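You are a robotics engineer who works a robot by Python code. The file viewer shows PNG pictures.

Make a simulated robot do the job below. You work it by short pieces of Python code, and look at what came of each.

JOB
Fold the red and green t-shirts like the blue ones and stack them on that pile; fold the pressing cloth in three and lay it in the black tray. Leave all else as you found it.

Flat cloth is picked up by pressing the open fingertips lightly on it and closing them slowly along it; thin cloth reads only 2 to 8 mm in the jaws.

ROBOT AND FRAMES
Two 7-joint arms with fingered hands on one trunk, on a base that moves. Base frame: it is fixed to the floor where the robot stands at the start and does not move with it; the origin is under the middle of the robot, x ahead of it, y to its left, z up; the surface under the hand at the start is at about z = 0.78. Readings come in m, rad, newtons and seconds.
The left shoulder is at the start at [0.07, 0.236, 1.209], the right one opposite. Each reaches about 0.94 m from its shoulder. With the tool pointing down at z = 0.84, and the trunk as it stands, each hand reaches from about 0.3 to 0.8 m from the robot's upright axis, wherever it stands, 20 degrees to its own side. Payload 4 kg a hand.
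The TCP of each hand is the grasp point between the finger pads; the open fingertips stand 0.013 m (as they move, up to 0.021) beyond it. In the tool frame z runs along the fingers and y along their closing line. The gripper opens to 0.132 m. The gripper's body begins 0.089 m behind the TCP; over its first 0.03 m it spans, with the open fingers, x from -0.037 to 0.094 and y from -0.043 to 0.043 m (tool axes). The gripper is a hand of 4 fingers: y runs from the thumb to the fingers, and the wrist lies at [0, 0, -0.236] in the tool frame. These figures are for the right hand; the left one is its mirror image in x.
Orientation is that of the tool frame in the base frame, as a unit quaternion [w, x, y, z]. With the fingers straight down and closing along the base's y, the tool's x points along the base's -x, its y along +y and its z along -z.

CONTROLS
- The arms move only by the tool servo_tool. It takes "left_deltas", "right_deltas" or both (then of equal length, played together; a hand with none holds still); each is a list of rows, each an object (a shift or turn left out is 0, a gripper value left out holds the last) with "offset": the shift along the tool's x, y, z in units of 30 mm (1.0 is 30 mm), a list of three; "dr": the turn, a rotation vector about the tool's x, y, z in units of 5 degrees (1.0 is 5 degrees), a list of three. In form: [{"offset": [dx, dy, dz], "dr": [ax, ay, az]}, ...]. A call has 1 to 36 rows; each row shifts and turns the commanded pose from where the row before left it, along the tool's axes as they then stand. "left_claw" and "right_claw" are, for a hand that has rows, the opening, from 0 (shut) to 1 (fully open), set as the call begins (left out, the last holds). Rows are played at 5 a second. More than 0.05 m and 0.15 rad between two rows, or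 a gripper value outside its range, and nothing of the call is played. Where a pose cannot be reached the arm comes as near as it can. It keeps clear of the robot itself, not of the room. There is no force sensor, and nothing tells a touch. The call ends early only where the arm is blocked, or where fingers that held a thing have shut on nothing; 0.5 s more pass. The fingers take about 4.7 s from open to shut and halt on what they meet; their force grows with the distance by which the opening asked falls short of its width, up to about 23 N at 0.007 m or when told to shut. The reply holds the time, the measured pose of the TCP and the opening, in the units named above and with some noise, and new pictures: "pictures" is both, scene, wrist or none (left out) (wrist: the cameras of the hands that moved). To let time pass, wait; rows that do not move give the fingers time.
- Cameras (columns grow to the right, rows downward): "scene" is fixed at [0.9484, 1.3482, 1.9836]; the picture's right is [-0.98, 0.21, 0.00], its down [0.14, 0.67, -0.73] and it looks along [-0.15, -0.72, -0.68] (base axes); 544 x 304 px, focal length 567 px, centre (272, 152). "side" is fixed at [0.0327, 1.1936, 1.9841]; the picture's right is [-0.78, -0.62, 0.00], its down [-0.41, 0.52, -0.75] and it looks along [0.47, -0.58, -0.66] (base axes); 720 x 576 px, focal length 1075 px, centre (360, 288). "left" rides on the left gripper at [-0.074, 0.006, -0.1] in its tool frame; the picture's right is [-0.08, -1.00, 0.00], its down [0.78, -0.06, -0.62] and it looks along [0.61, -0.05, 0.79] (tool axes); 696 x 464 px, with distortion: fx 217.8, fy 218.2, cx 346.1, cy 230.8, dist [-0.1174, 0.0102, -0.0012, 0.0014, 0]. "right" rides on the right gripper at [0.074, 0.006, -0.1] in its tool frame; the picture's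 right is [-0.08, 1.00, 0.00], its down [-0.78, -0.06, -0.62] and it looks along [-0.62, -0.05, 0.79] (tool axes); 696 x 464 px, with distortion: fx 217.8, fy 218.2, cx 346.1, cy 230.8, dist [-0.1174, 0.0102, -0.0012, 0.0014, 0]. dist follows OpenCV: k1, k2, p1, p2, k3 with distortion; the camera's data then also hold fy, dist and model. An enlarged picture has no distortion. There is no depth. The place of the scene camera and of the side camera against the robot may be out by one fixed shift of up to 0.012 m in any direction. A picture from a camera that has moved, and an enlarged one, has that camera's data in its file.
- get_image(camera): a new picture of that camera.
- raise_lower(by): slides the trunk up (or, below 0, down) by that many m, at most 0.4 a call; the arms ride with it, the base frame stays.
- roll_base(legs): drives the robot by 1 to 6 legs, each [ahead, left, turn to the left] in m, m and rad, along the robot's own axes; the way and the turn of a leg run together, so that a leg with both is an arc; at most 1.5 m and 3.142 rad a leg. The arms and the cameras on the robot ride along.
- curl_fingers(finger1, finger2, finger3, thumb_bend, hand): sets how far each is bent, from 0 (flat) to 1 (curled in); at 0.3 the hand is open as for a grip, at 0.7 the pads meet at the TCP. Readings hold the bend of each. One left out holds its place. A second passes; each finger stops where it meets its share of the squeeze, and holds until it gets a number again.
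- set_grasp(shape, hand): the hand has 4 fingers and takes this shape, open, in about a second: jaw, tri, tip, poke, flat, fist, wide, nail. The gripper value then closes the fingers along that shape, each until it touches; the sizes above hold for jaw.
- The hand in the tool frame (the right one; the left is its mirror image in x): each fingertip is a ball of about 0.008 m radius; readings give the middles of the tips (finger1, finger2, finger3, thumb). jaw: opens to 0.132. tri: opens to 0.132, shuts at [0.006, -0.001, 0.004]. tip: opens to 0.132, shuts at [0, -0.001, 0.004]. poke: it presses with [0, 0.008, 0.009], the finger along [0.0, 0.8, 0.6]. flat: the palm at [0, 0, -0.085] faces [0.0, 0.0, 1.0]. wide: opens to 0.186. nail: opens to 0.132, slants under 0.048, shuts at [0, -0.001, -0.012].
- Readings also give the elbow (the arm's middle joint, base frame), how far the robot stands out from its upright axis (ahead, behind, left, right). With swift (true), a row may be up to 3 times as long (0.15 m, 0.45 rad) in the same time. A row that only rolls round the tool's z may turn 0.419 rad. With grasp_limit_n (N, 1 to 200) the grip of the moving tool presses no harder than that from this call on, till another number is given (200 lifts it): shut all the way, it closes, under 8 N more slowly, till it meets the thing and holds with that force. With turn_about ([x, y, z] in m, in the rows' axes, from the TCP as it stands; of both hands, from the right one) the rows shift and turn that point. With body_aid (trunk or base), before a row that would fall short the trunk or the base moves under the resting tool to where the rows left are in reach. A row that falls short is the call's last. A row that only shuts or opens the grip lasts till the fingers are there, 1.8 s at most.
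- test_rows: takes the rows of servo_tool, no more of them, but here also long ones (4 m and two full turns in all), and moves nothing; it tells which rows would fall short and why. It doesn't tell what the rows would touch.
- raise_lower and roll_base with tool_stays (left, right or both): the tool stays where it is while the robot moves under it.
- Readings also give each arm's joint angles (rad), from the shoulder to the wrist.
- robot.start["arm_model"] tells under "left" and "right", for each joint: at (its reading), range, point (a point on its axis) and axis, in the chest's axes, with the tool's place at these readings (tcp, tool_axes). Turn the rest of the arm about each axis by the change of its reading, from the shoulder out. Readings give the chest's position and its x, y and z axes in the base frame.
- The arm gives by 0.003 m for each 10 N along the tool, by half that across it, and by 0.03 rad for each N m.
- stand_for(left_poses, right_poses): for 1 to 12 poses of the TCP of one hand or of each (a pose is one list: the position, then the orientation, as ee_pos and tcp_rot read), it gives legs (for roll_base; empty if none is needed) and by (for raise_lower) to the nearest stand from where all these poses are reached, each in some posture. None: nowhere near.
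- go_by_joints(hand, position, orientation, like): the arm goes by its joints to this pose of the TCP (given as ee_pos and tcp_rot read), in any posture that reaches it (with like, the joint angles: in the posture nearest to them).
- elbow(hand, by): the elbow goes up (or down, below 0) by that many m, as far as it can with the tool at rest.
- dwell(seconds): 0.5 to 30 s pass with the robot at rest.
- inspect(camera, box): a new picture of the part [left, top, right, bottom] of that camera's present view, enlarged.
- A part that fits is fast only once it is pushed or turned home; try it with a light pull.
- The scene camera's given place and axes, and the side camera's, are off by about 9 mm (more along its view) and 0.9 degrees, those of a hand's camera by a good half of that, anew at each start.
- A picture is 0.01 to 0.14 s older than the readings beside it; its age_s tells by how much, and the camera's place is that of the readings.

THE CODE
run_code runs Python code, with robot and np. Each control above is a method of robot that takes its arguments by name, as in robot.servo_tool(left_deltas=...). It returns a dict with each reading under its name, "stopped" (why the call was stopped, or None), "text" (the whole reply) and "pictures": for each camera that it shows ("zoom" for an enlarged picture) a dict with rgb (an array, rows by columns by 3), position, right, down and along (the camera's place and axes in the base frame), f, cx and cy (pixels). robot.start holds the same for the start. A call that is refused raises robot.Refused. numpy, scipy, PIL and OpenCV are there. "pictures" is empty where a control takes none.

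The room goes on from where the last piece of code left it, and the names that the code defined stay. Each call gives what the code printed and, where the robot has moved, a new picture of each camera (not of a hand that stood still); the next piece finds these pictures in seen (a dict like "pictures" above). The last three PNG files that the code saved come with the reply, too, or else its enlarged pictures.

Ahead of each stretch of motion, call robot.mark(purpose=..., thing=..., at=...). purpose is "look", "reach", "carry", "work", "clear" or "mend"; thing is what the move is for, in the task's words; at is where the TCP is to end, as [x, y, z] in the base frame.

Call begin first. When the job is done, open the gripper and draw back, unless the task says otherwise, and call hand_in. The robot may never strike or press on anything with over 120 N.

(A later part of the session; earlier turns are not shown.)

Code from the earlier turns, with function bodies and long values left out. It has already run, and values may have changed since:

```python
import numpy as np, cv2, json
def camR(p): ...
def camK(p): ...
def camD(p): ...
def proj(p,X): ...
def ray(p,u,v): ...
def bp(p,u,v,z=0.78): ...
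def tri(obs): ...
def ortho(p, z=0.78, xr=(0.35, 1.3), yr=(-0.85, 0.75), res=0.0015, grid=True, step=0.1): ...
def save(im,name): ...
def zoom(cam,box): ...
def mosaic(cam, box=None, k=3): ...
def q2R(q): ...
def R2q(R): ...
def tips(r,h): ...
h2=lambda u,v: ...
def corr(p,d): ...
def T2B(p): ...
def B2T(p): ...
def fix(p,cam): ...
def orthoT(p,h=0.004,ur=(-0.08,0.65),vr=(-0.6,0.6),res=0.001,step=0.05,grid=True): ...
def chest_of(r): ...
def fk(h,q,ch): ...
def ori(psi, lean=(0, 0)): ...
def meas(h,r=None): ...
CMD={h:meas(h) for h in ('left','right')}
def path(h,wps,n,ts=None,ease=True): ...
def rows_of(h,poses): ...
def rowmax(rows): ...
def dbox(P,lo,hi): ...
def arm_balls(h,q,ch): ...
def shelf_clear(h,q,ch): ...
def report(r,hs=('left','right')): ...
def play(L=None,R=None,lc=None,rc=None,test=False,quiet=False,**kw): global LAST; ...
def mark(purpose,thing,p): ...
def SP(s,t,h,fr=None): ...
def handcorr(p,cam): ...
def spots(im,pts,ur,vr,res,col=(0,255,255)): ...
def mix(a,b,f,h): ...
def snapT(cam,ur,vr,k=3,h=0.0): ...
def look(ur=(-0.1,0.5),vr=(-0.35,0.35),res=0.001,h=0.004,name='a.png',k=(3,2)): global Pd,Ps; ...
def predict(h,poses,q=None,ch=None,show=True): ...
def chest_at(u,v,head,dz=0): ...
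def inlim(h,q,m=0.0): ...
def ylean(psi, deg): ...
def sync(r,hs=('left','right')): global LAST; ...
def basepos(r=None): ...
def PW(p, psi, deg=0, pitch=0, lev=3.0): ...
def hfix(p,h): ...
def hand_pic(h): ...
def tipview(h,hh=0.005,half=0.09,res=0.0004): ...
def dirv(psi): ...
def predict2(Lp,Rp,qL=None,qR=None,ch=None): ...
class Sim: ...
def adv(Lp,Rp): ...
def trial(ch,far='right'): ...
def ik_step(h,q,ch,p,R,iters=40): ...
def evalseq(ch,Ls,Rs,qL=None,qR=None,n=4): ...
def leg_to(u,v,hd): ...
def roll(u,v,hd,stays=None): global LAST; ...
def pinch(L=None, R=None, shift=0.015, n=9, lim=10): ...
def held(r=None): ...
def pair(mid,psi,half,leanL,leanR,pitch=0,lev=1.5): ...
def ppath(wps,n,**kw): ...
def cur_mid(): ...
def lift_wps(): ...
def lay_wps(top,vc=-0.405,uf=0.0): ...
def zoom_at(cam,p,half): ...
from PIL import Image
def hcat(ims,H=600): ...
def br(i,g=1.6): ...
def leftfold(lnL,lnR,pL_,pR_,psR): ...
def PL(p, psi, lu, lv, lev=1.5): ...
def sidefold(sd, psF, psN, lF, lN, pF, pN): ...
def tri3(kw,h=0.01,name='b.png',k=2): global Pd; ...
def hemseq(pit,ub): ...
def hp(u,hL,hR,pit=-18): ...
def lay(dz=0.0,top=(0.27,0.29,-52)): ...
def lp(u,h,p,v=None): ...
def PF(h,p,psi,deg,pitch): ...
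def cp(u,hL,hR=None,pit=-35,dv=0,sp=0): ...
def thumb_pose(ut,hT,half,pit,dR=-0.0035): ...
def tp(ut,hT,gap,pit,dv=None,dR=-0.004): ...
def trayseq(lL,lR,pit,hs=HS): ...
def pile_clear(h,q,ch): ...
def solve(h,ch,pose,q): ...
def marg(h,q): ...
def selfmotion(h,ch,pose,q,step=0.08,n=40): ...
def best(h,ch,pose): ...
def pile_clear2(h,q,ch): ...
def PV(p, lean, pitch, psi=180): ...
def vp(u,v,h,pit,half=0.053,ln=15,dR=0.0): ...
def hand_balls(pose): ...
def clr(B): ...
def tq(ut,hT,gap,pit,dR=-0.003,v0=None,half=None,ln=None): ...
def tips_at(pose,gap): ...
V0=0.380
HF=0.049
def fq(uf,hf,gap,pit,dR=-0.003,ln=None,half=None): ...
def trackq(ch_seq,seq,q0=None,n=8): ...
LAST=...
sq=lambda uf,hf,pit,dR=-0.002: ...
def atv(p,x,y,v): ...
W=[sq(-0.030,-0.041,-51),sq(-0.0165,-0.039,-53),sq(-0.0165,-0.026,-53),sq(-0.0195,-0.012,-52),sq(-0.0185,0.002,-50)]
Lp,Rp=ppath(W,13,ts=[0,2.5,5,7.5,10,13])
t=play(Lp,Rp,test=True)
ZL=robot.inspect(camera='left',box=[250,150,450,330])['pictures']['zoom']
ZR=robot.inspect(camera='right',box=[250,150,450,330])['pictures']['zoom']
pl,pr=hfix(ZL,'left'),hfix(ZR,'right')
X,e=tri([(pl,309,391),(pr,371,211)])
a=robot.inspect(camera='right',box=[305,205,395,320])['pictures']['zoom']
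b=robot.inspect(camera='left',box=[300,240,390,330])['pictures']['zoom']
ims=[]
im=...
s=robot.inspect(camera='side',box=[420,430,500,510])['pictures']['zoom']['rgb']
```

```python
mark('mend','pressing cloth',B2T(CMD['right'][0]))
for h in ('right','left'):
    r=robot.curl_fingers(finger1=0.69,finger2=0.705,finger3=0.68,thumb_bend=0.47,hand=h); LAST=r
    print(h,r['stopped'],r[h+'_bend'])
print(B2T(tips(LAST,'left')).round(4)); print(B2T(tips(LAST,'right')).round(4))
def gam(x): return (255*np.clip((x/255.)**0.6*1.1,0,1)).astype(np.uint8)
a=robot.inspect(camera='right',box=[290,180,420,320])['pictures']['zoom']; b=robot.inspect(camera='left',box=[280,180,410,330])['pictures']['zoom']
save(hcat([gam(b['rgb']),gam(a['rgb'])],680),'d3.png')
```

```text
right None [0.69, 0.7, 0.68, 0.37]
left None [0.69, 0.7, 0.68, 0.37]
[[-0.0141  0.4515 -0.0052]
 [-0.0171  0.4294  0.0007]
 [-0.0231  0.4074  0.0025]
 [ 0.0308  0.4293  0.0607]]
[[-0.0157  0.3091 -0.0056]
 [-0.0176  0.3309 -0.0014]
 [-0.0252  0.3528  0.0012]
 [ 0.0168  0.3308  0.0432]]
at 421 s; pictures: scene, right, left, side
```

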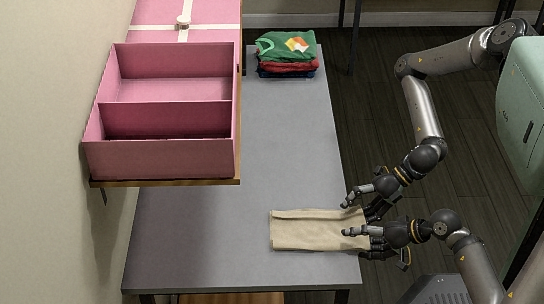

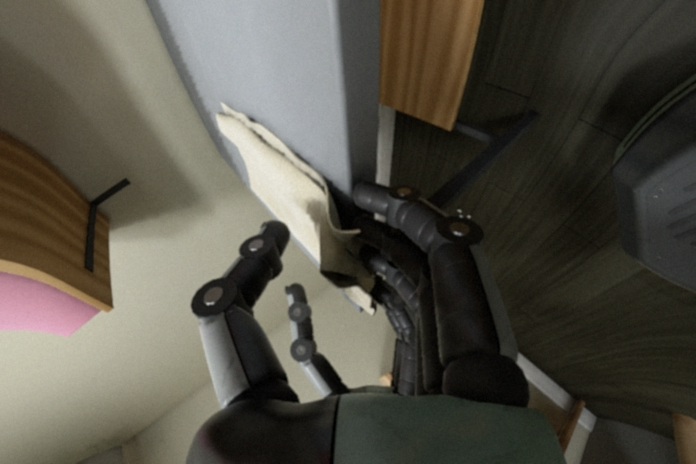

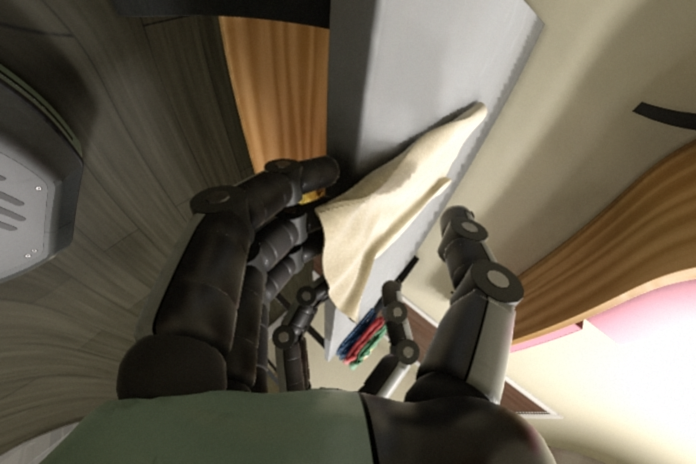

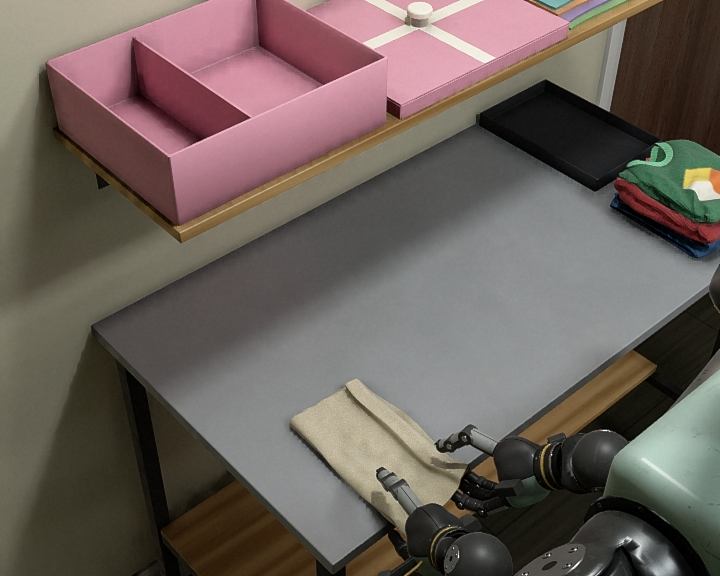

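View /workdir/runs/start0/d3.png

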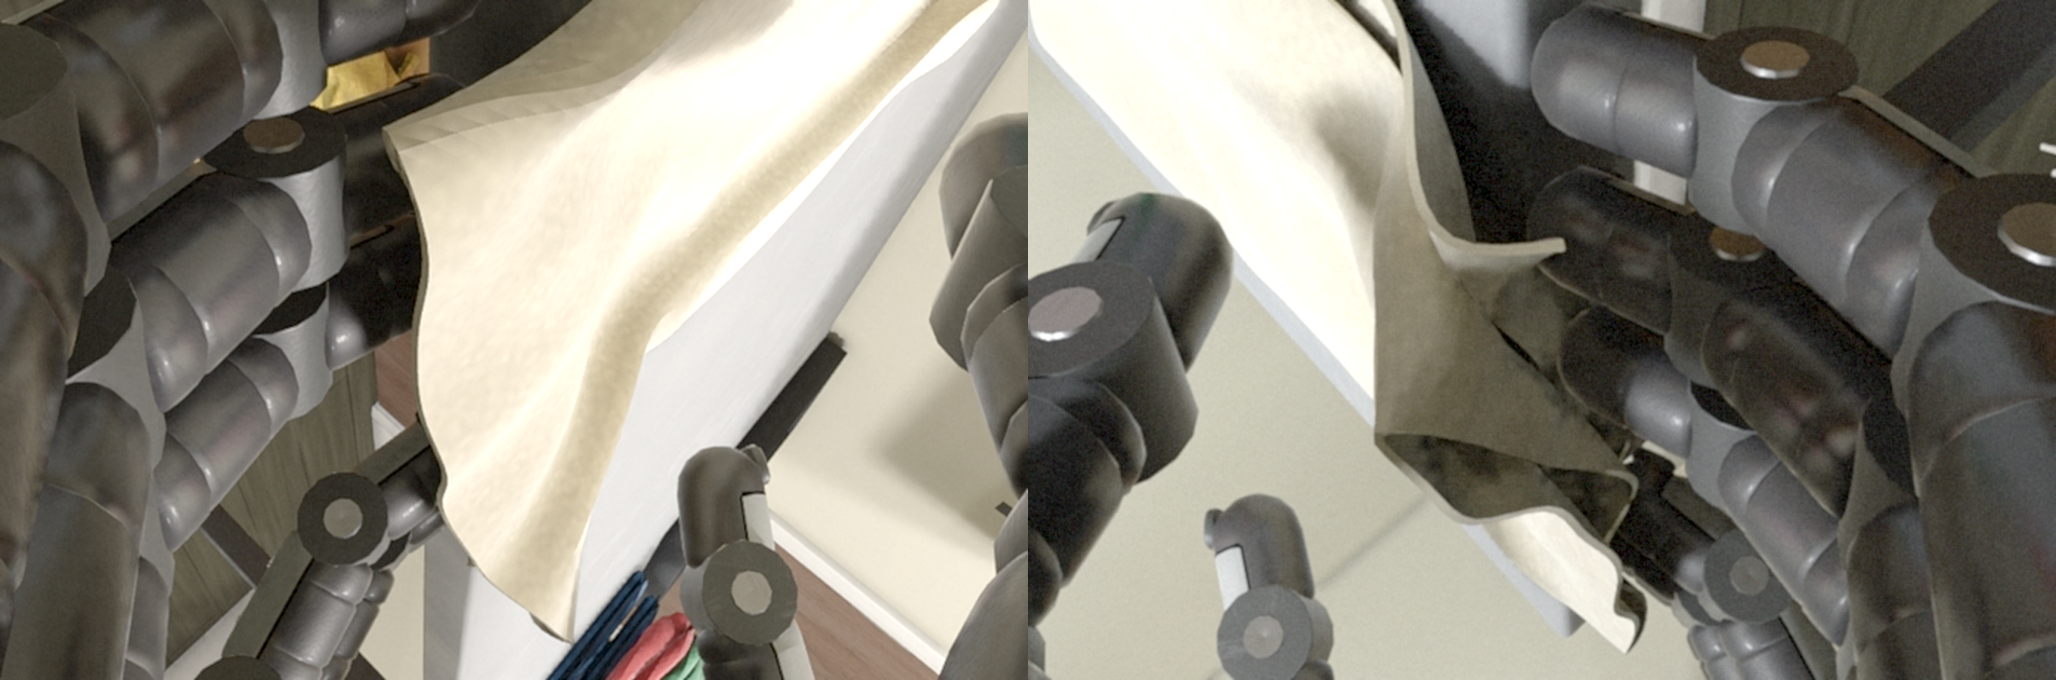

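```python
W=[sq(-0.0165,0.007,-50),sq(-0.016,0.008,-50)]
mark('mend','pressing cloth',B2T(W[-1][0][0]))
for h in ('left','right'):
    r=robot.curl_fingers(thumb_bend=0.76,hand=h); LAST=r
    print(h,r['stopped'],r['left_bend'],r['right_bend'])
Lp,Rp=ppath(W,7,ts=[0,2,7],ease=False)
r=play(Lp,Rp); held(); print(r['left_bend'],r['right_bend'],r['left_shape'])
print(B2T(tips(LAST,'left')).round(4)); print(B2T(tips(LAST,'right')).round(4))
a=robot.inspect(camera='right',box=[290,180,420,320])['pictures']['zoom']; b=robot.inspect(camera='left',box=[280,180,410,330])['pictures']['zoom']
save(hcat([gam(b['rgb']),gam(a['rgb'])],680),'d4.png')
```

```text
left None [0.69, 0.7, 0.68, 0.65] [0.69, 0.7, 0.68, 0.47]
right None [0.69, 0.66, 0.68, 0.72] [0.69, 0.7, 0.68, 0.66]
left tcp [-0.014   0.4308  0.0162] err [-0.1  0.7 -0.5] 0.3deg gap 0.0124 tips h [ 0.9  2.   8.6 19.3] shelf 0.429
    q [0.745, 0.702, -1.859, 2.215, 0.941, -1.117, -2.32] elbow [-0.214  0.821  0.215]
right tcp [-0.016   0.3292  0.0137] err [-2.1 -0.7 -1. ] 0.5deg gap 0.0128 tips h [-1.1 -0.7  5.1 16.4] shelf 0.431
    q [0.747, 0.733, -1.859, 2.227, 0.906, -1.112, -2.29] elbow [-0.219 -0.06   0.221]
left tip-thumb 0.0183 [[0.0004, 0.0129, 0.0071], [-0.0002, -0.0037, -0.0005]]
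right tip-thumb 0.0181 [[0.0006, 0.0126, 0.0075], [0.0002, -0.0043, 0.0009]]
[0.69, 0.66, 0.68, 0.72] [0.68, 0.66, 0.68, 0.72] fingers
[[-0.0124  0.4516  0.0009]
 [-0.0171  0.4286  0.002 ]
 [-0.0214  0.4075  0.0086]
 [-0.012   0.4311  0.0193]]
[[-0.0145  0.3083 -0.0011]
 [-0.0186  0.3305 -0.0007]
 [-0.0246  0.3525  0.0051]
 [-0.0126  0.3292  0.0164]]
at 425 s; pictures: scene, right, left, side
```

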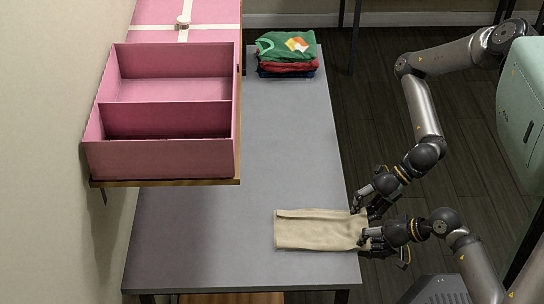

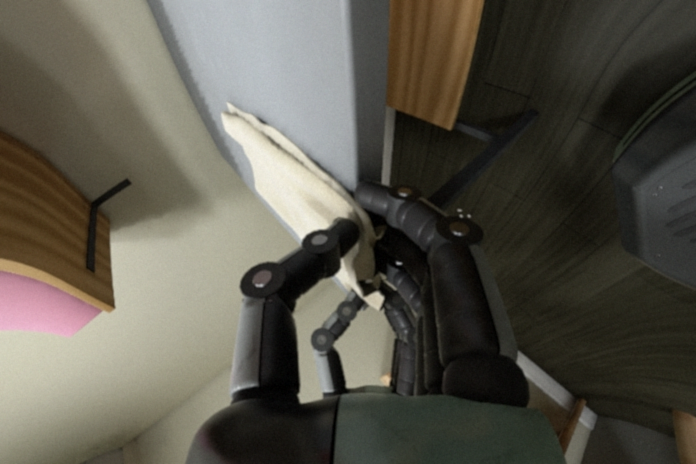

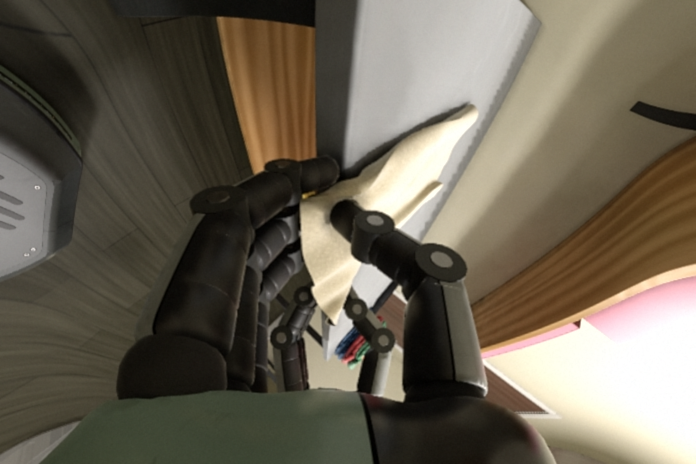

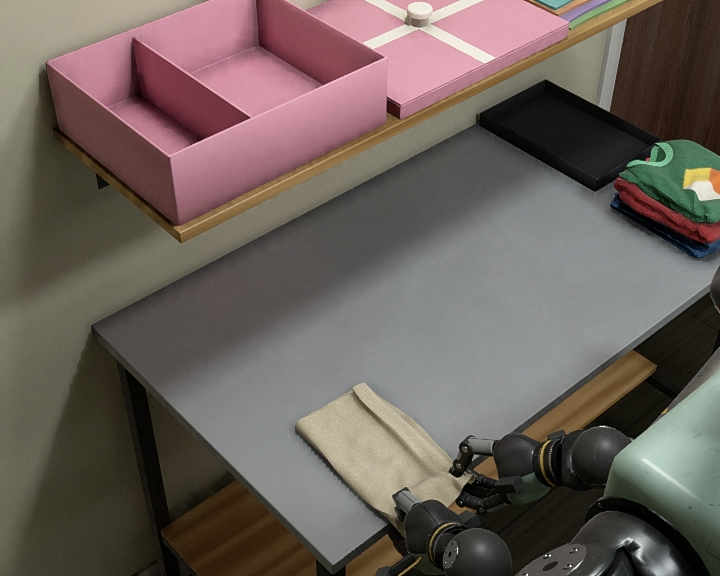

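View /workdir/runs/start0/d4.png

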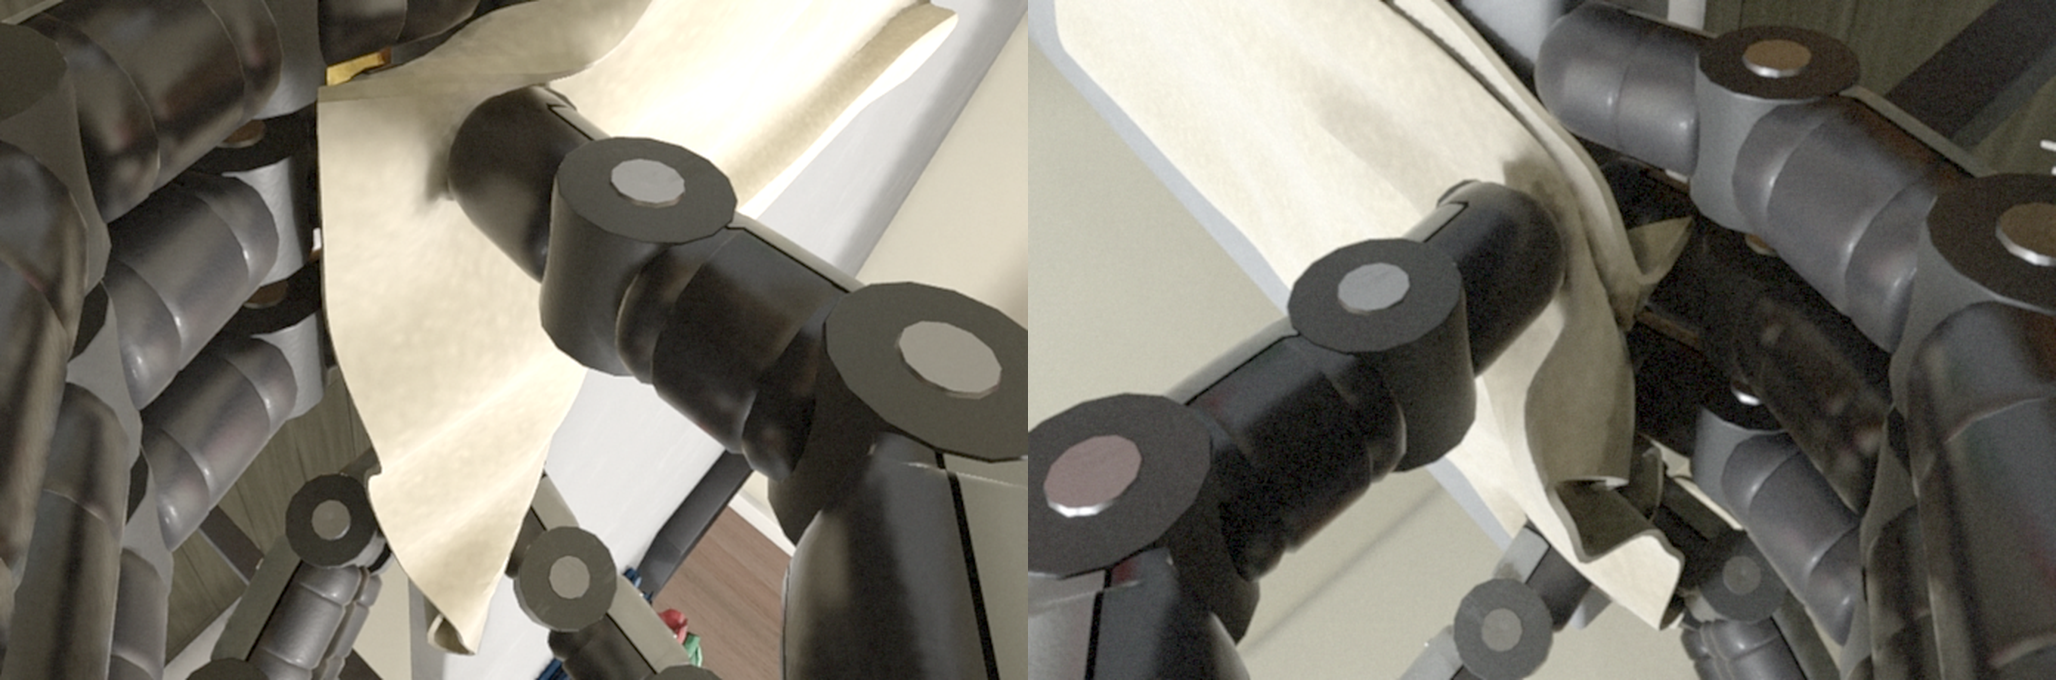

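```python
W=[vp(-0.010,V0,0.045,-52,HF,dR=-0.002),vp(0.03,V0,0.13,-62,HF,dR=-0.002),vp(0.10,V0,0.21,-74,HF,dR=-0.002),vp(0.175,V0,0.262,-84,HF,dR=-0.002)]
Lp,Rp=ppath(W,20,ts=[0,3.5,9,14.5,20]); predict2(Lp,Rp); t=play(Lp,Rp,test=True); assert 'every row' in t['text']
mark('carry','pressing cloth',B2T(W[-1][0][0]))
r=play(Lp,Rp); held(); print(r['left_bend'],r['right_bend'])
a=robot.inspect(camera='scene',box=[240,110,400,270])['pictures']['zoom']['rgb']; b=robot.inspect(camera='side',box=[240,200,480,460])['pictures']['zoom']['rgb']
save(hcat([br(a,1.1),br(b,1.2)],640),'b.png')
```

```text
arm-arm 0.027 @13 | shelf L 0.196 @20 R 0.197 @20 | ikerr 0.000 0.000 [ 0.96  0.68 -1.51  2.11  0.8  -0.95 -2.45] [ 1.05  0.72 -1.61  2.11  0.81 -0.95 -2.37]
[array([0.022, 0.042]), array([0.022, 0.042])]
every row is in reach
left fingertips at the last pose, as now bent (base frame): [[0.728, 0.469, 1.027], [0.72, 0.447, 1.024], [0.709, 0.427, 1.027], [0.716, 0.449, 1.042]]
right fingertips at the last pose, as now bent (base frame): [[0.706, 0.328, 1.026], [0.704, 0.351, 1.024], [0.7, 0.373, 1.025], [0.7, 0.35, 1.042]]
left tcp [0.1714 0.4302 0.2605] err [ 0.5  0.2 -0.9] 0.3deg gap 0.0124 tips h [248.6 246.9 250.2 264.2] shelf 0.198
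    q [0.895, 0.674, -1.431, 2.122, 0.792, -0.944, -2.506] elbow [-0.17   0.813  0.253]
right tcp [0.1713 0.3299 0.2595] err [0.4 0.  0.1] 0.3deg gap 0.0092 tips h [255.7 246.2 247.6 262.9] shelf 0.199
    q [0.972, 0.719, -1.522, 2.128, 0.792, -0.935, -2.426] elbow [-0.168 -0.055  0.274]
left tip-thumb 0.0183 [[0.0004, 0.0129, 0.0071], [-0.0002, -0.0037, -0.0005]]
right tip-thumb 0.0173 [[0.0006, 0.0126, 0.0075], [0.0, -0.0036, 0.0016]]
[0.69, 0.66, 0.68, 0.73] [0.73, 0.66, 0.68, 0.72]
at 430 s; pictures: scene, right, left, side, b.png
```

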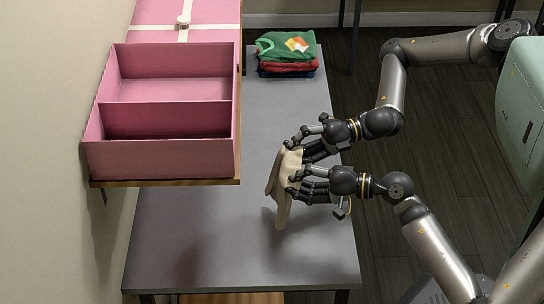

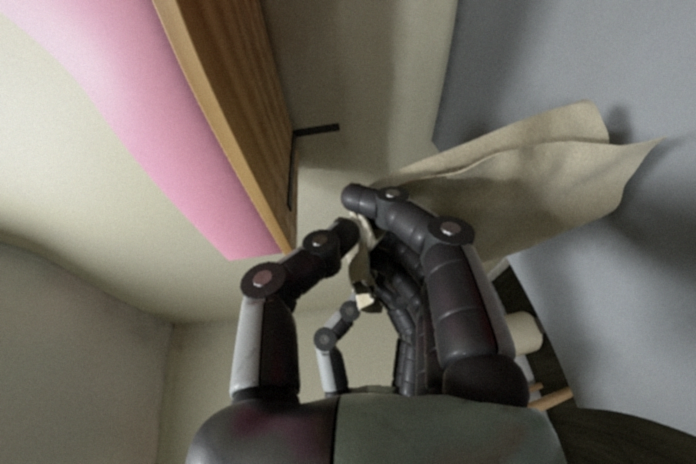

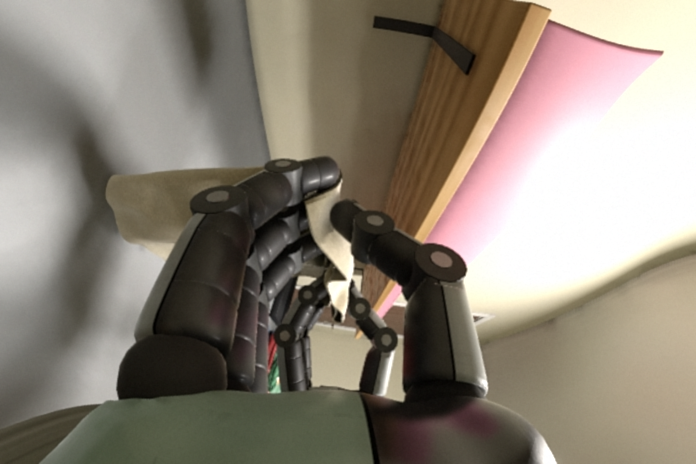

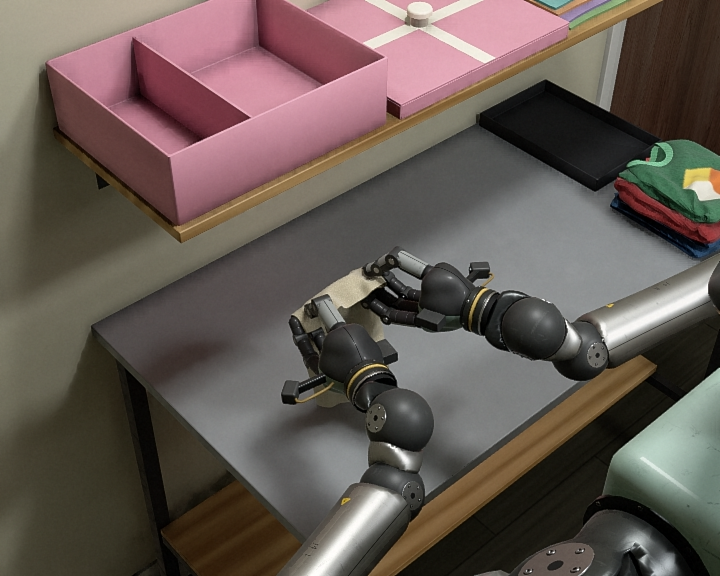

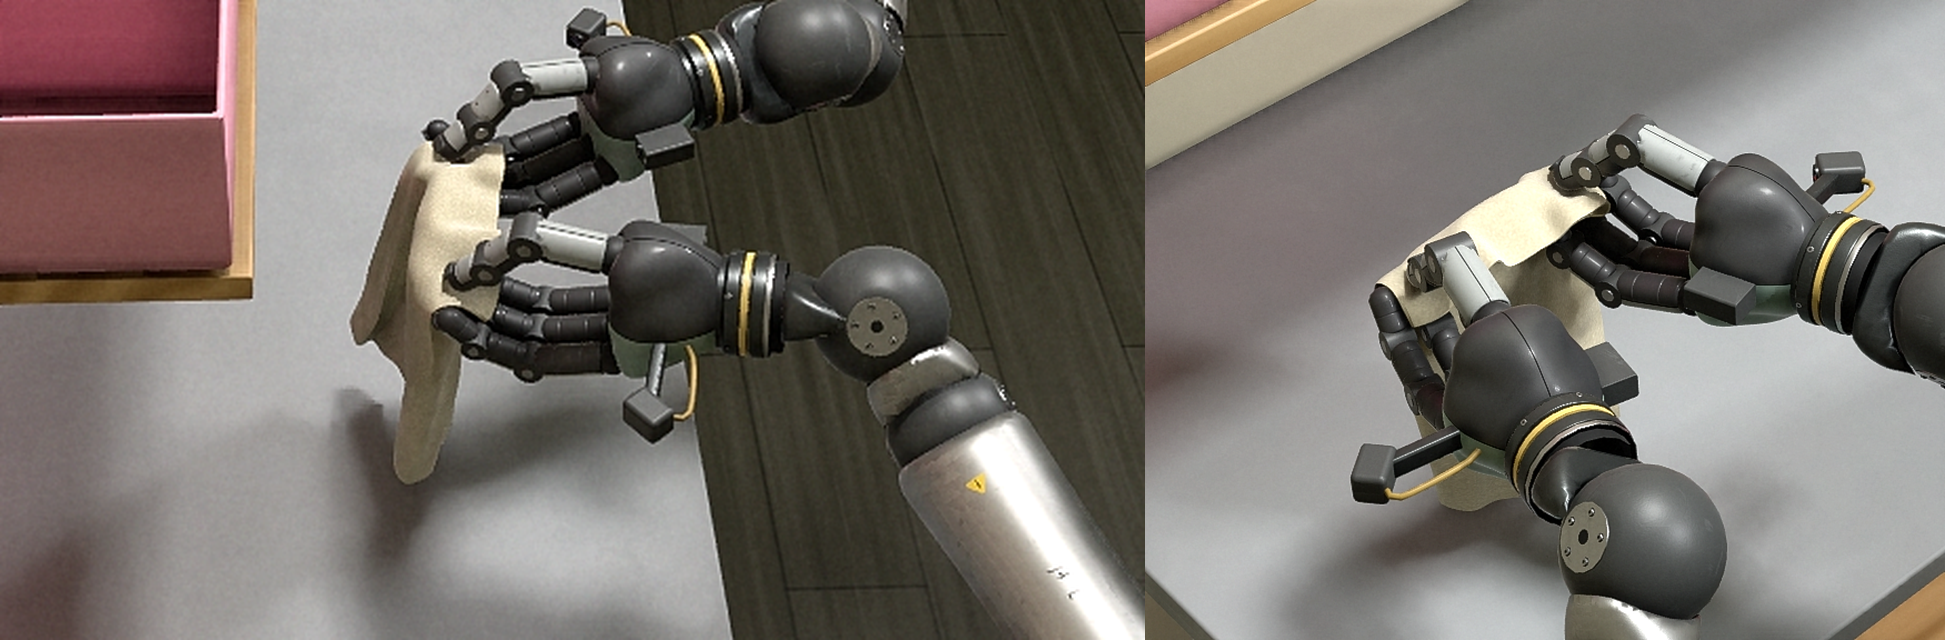

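```python
PLc=hand_pic('left'); PRc=hand_pic('right')
Sc=fix(robot.inspect(camera='scene',box=[240,150,330,250])['pictures']['zoom'],'scene')
ZRb=hfix(robot.inspect(camera='right',box=[440,60,696,280])['pictures']['zoom'],'right')
ZLb=hfix(robot.inspect(camera='left',box=[70,130,250,290])['pictures']['zoom'],'left')
save(hcat([br(Sc['rgb'],1.1),br(ZRb['rgb'],1.3),br(ZLb['rgb'],1.2)],460),'e1.png'); print(Sc['rgb'].shape,ZRb['rgb'].shape,ZLb['rgb'].shape)
X,e=tri([(PLc,375,23),(PRc,339,127)]); print('bracket low end',B2T(X).round(3),np.round(e,3))
X,e=tri([(PLc,471,64),(PRc,291,208)]); print('bracket front end',B2T(X).round(3),np.round(e,3))
X,e=tri([(PLc,437,30),(PRc,297,132)]); print('bracket corner',B2T(X).round(3),np.round(e,3))
save(gam(orthoT(PLc,0.356,ur=(0.25,0.65),vr=(-1.0,0.6),res=0.0012,step=0.1)),'e2.png')
save(gam(robot.inspect(camera='left',box=[320,170,440,330])['pictures']['zoom']['rgb']),'e3.png')
```

```text
(304, 544, 3) (460, 696, 3) (460, 696, 3)
bracket low end [0.583 0.479 0.248] [0.008 0.008]
bracket front end [0.346 0.482 0.351] [0.008 0.008]
bracket corner [0.592 0.483 0.352] [0.014 0.014]
at 431 s; pictures: e2.png, e3.png
```

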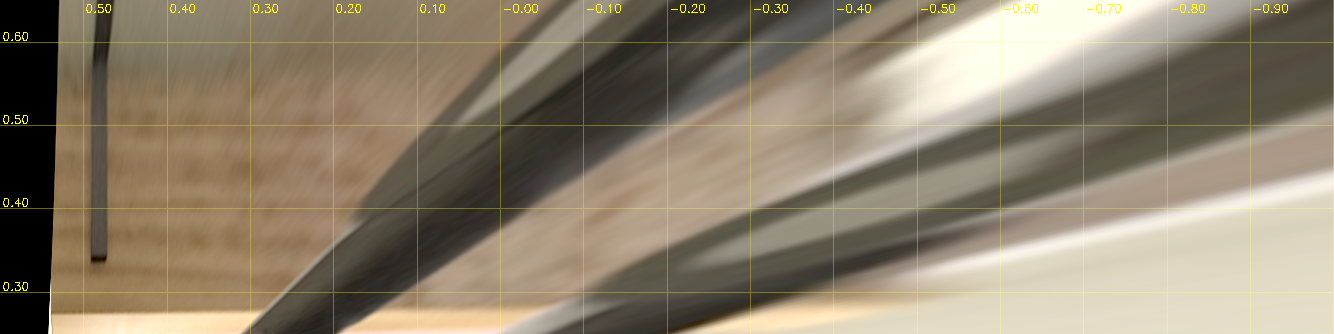

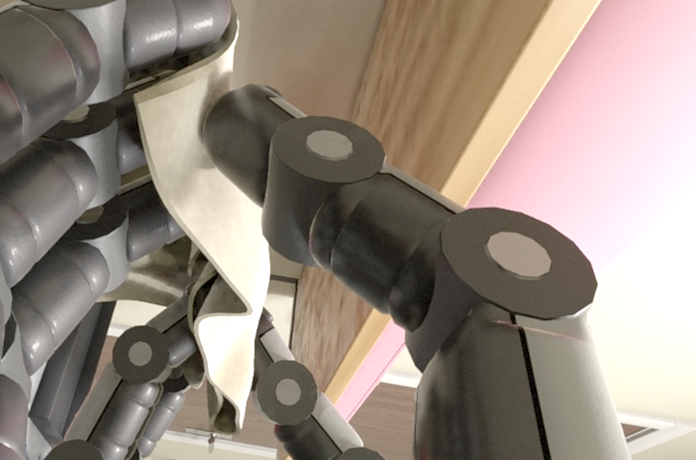

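View /workdir/runs/start0/e1.png

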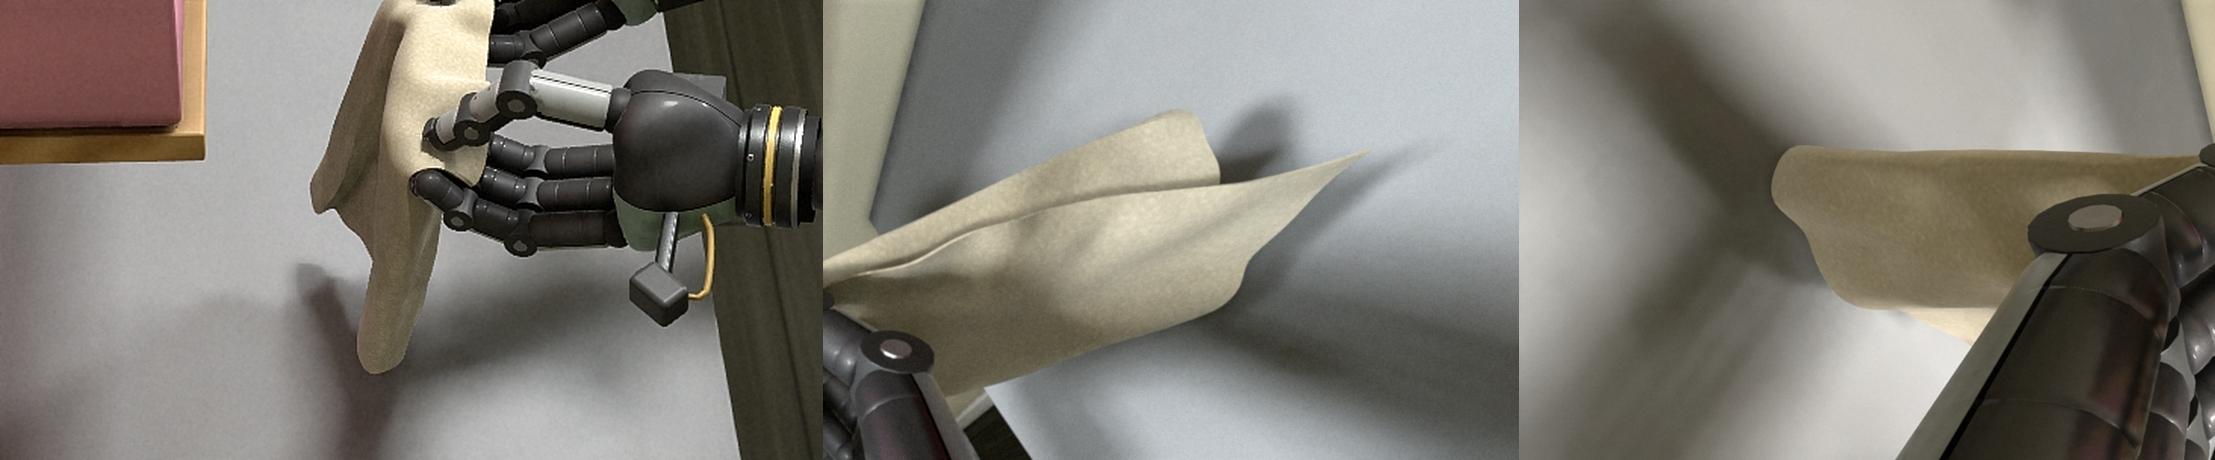

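```python
X,e=tri([(Sc,254.5,246.5),(ZRb,412,298),(ZLb,259,165)]); print('crease2 bottom',B2T(X).round(3),np.round(e,3))
X,e=tri([(Sc,208,137.5),(ZRb,365,112)]); print('crease1 bottom',B2T(X).round(3),np.round(e,3))
o,d=ray(ZRb,546,151); o2=B2T(o); d2=B2T(o+d)-o2
print('free corner',[(o2+d2*(hh-o2[2])/d2[2]).round(3) for hh in (0.01,0.02,0.03,0.04)])
# thumb knuckle height, from the scene and side pictures
Sk=fix(robot.inspect(camera='scene',box=[290,150,330,190])['pictures']['zoom'],'scene'); Dk=fix(robot.inspect(camera='side',box=[290,270,370,350])['pictures']['zoom'],'side')
ims=[]
for p in (Sk,Dk):
    im=br(p['rgb'],1.3).copy()
    for b in hand_balls(meas('left'))[:3]:
        x,y=proj(p,b[None,:3])[0]; rr=p['f']*b[3]/np.linalg.norm(b[:3]-np.array(p['position'])); cv2.circle(im,(int(x),int(y)),int(rr),(0,255,255),1)
    ims.append(im)
save(hcat(ims,560),'e4.png')
print(B2T(hand_balls(meas('left'))[:3,:3]).round(3))
for hh in (0.262,0.268,0.274):
  for pit in (-84,-90,-96):
    w=vp(0.45,V0,hh,pit,HF); ch=chest_of(LAST)
    o,q=trackq([ch]*2,[vp(0.30,V0,hh,pit,HF),w],n=10); print(hh,pit,o.round(3).tolist(),q['left'].round(2))
```

```text
crease2 bottom [ 0.203  0.374 -0.009] [0.005 0.014 0.017]
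crease1 bottom [0.24  0.291 0.052] [0. 0.]
free corner [array([0.202, 0.298, 0.01 ]), array([0.198, 0.295, 0.02 ]), array([0.193, 0.292, 0.03 ]), array([0.189, 0.289, 0.04 ])]
[[0.135 0.442 0.325]
 [0.089 0.454 0.31 ]
 [0.176 0.429 0.269]]
0.262 -84 [[0.0, 0.421, 0.934, 0.031, 0.292, 0.285], [0.0, 0.554, 0.732, 0.015, 0.311, 0.135]] [ 1.15  0.28 -1.21  1.    0.11 -0.39 -2.01]
0.262 -90 [[0.0, 0.425, 0.921, 0.039, 0.292, 0.284], [0.0, 0.506, 0.653, 0.02, 0.312, 0.134]] [ 1.13  0.26 -1.28  0.96  0.27 -0.31 -2.03]
0.262 -96 [[0.0, 0.429, 0.908, 0.047, 0.292, 0.283], [0.0, 0.419, 0.556, 0.025, 0.316, 0.133]] [ 1.12  0.22 -1.33  0.87  0.42 -0.22 -2.05]
0.268 -84 [[0.0, 0.42, 0.935, 0.027, 0.292, 0.285], [0.0, 0.564, 0.74, 0.009, 0.311, 0.135]] [ 1.15  0.28 -1.2   1.01  0.1  -0.4  -2.01]
0.268 -90 [[0.0, 0.424, 0.922, 0.035, 0.292, 0.284], [0.0, 0.519, 0.662, 0.014, 0.312, 0.134]] [ 1.14  0.26 -1.27  0.97  0.26 -0.32 -2.03]
0.268 -96 [[0.0, 0.428, 0.909, 0.043, 0.292, 0.283], [0.0, 0.435, 0.566, 0.019, 0.315, 0.133]] [ 1.12  0.23 -1.32  0.88  0.41 -0.23 -2.06]
0.274 -84 [[0.0, 0.419, 0.936, 0.024, 0.292, 0.285], [0.0, 0.573, 0.747, 0.003, 0.311, 0.135]] [ 1.16  0.28 -1.19  1.02  0.09 -0.4  -2.01]
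0.274 -90 [[0.0, 0.423, 0.923, 0.032, 0.292, 0.284], [0.0, 0.531, 0.67, 0.008, 0.312, 0.134]] [ 1.14  0.27 -1.27  0.98  0.25 -0.33 -2.04]
0.274 -96 [[0.0, 0.428, 0.91, 0.04, 0.292, 0.283], [0.0, 0.45, 0.575, 0.013, 0.315, 0.133]] [ 1.13  0.23 -1.32  0.9   0.4  -0.24 -2.06]
at 431 s; pictures: e4.png
```

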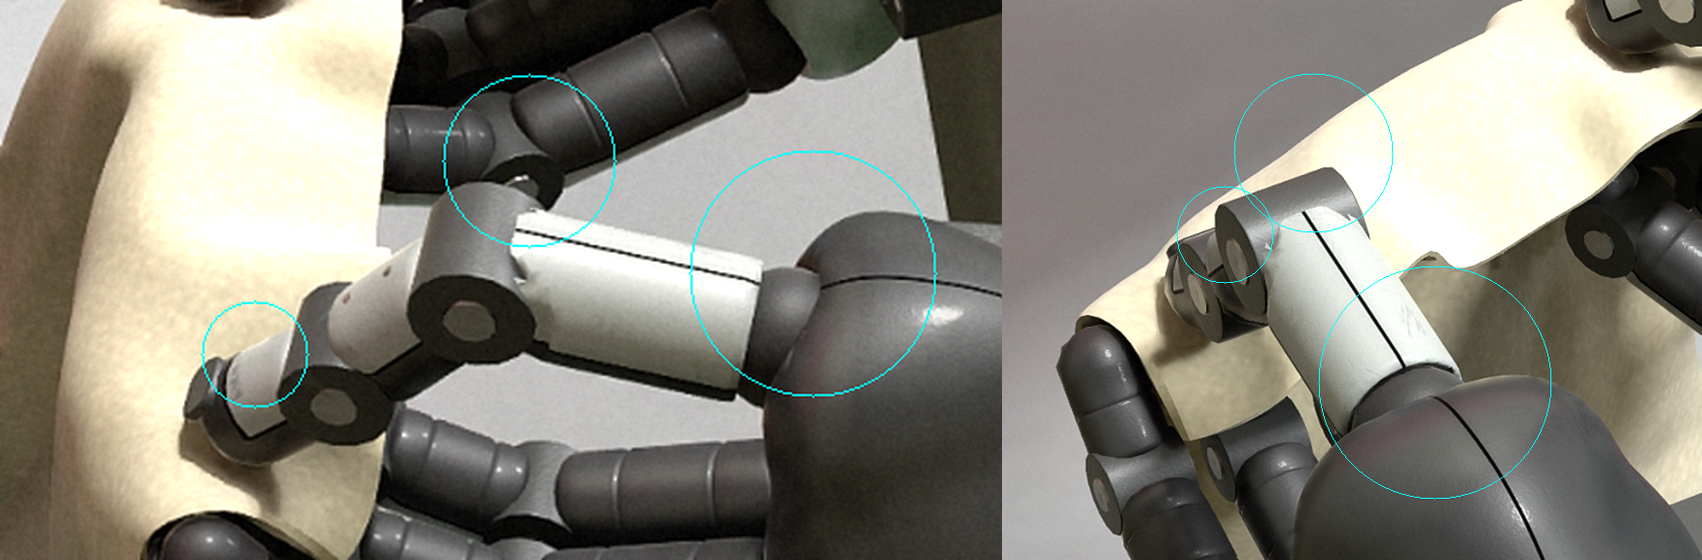

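View /workdir/runs/start0/e4.png

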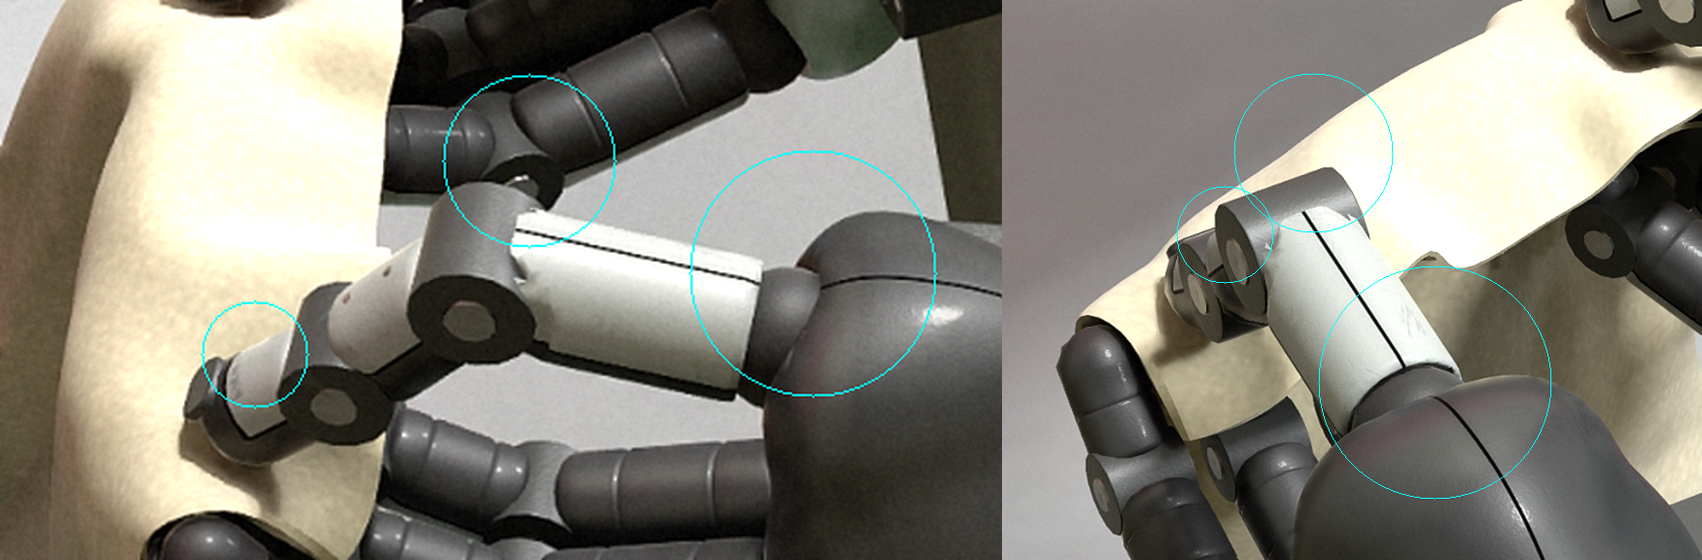

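```python
X,e=tri([(Sk,478/1.842,272/1.842),(Dk,284/0.972,235/0.972)]); print('knuckle',B2T(X).round(3),np.round(e,3)); Kn=X
X2,e=tri([(Sk,245/1.842,415/1.842),(Dk,(1200-1002)/0.972,285/0.972)]); print('thumb tip',B2T(X2).round(3),np.round(e,3),B2T(tips(LAST,'left'))[3].round(3))
pm,Rm=meas('left'); print('knuckle tool',(Rm.T@(Kn-pm)).round(3),'tip tool',(Rm.T@(X2-pm)).round(3))
X,e=tri([(Sc,254.5,246.5),(ZLb,259,165)]); print('crease2 bottom',B2T(X).round(3),np.round(e,3))
def hand_balls(pose):
    L=[(0,-0.046,-0.046,0.013),(0,-0.025,-0.10,0.024),(0,0.022,-0.10,0.024),(0,-0.004,0.002,0.009)]+[(x,y,z,r) for x in (-0.023,0,0.023) for y,z,r in ((0.054,-0.045,0.012),(0.037,-0.011,0.011),(0.012,0.006,0.009))]
    return np.array([np.r_[pose[0]+pose[1]@np.array(l[:3]),l[3]] for l in L])
BU,BV=-0.37,-0.43
LAY=[(0.500,0.277,-92),(0.548,0.262,-92),(0.550,0.236,-88),(0.518,0.210,-80),(0.465,0.170,-68),(0.408,0.112,-50),(0.370,0.056,-34)]
ch0=chest_of(LAST); ch1=chest_at(BU,BV,0)
o,q1=trackq([ch0]*2,[vp(0.28,V0,0.274,-90,HF),vp(0.399,V0,0.277,-92,HF)],n=10); print(o.round(3).tolist())
o,q2=trackq([ch1]*len(LAY),[vp(u,BV-0.004,hh,p,HF) for u,hh,p in LAY],q0=q1,n=10); print(o.round(3)); print(q2)
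W=[vp(0.28,V0,0.274,-90,HF)]+[vp(u-0.101,V0,hh,p,HF) for u,hh,p in LAY]
t=play([w[0] for w in W],[w[1] for w in W],test=True)
```

```text
knuckle [0.142 0.443 0.301] [0. 0.]
thumb tip [0.178 0.434 0.259] [0. 0.] [0.171 0.431 0.264]
knuckle tool [-0.003 -0.037 -0.036] tip tool [-0.005  0.001  0.005]
crease2 bottom [0.202 0.4   0.029] [0. 0.]
[[0.0, 0.418, 0.925, 0.058, 0.292, 0.303], [0.0, 0.759, 0.708, 0.022, 0.307, 0.184]]
[[0.    0.783 0.466 0.018 0.096 0.083]
 [0.    0.47  0.443 0.023 0.086 0.035]
 [0.    0.442 0.298 0.039 0.082 0.034]
 [0.    0.468 0.45  0.059 0.083 0.037]
 [0.    0.685 0.632 0.058 0.09  0.073]
 [0.    0.81  0.748 0.061 0.052 0.13 ]
 [0.    0.511 0.75  0.042 0.015 0.186]]
{'left': array([ 0.9598,  0.3234, -0.8853,  1.2428, -0.9546, -0.7323, -1.4281]), 'right': array([ 1.0235,  0.3669, -1.0062,  1.2542, -0.9418, -0.6579, -1.3399])}
[array([0.119, 0.314]), array([0.119, 0.314])]
every row is in reach
left fingertips at the last pose, as now bent (base frame): [[0.81, 0.456, 0.821], [0.802, 0.434, 0.823], [0.796, 0.413, 0.83], [0.812, 0.434, 0.838]]
right fingertips at the last pose, as now bent (base frame): [[0.792, 0.313, 0.828], [0.786, 0.337, 0.824], [0.786, 0.359, 0.831], [0.796, 0.334, 0.838]]
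at 431 s; pictures: scene, side
```

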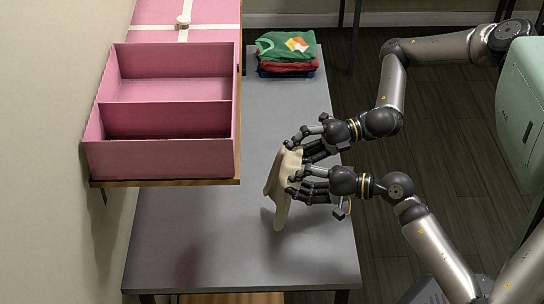

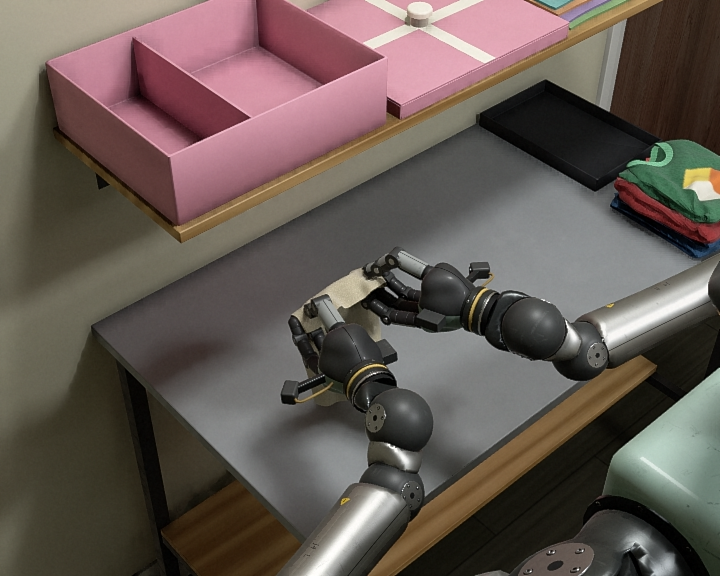

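```python
W=[vp(0.26,V0,0.277,-90,HF,dR=-0.003),vp(0.395,V0,0.280,-93,HF,dR=-0.003)]
Lp,Rp=ppath(W,14); predict2(Lp,Rp); t=play(Lp,Rp,test=True); assert 'every row' in t['text']
mark('carry','pressing cloth',B2T(W[-1][0][0]))
r=play(Lp,Rp); held(); print(r['left_bend'],r['right_bend'],r['stands out'])
ch=chest_of(LAST)
for h in ('left','right'): print(h,np.round(clr(np.vstack([arm_balls(h,np.array(LAST[h+'_joint angles']),ch),hand_balls(meas(h))])),3))
save(hcat([gam(robot.inspect(camera='left',box=[300,130,520,340])['pictures']['zoom']['rgb']),gam(robot.inspect(camera='right',box=[180,130,400,340])['pictures']['zoom']['rgb'])],520),'f1.png')
```

```text
arm-arm 0.027 @1 | shelf L 0.036 @14 R 0.039 @14 | ikerr 0.000 0.000 [ 1.08  0.4  -1.31  1.28  0.39 -0.45 -2.12] [ 1.13  0.42 -1.4   1.28  0.41 -0.46 -2.04]
[array([0.019, 0.023]), array([0.019, 0.023])]
every row is in reach
left fingertips at the last pose, as now bent (base frame): [[0.947, 0.433, 1.046], [0.94, 0.411, 1.043], [0.928, 0.391, 1.044], [0.932, 0.414, 1.06]]
right fingertips at the last pose, as now bent (base frame): [[0.922, 0.292, 1.051], [0.924, 0.315, 1.041], [0.919, 0.338, 1.042], [0.917, 0.315, 1.058]]
left tcp [0.3921 0.431  0.2776] err [ 1.1  0.9 -1.2] 0.1deg gap 0.0124 tips h [267.5 265.1 267.1 281.3] shelf 0.036
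    q [1.073, 0.403, -1.309, 1.293, 0.398, -0.463, -2.124] elbow [-0.104  0.729  0.282]
right tcp [0.391  0.3301 0.2757] err [-0.   0.2 -0.1] 0.1deg gap 0.0092 tips h [273.2 263.5 263.6 279.4] shelf 0.038
    q [1.122, 0.436, -1.396, 1.302, 0.41, -0.473, -2.046] elbow [-0.104  0.031  0.295]
left tip-thumb 0.0183 [[0.0004, 0.0129, 0.0071], [-0.0002, -0.0037, -0.0005]]
right tip-thumb 0.0173 [[0.0006, 0.0126, 0.0075], [0.0, -0.0036, 0.0016]]
[0.69, 0.66, 0.68, 0.73] [0.73, 0.66, 0.68, 0.72] [0.89, 0.29, 0.43, 0.43]
left [0.021 0.721 0.187]
right [0.023 0.342 0.188]
at 434 s; pictures: scene, right, left, side, f1.png
```

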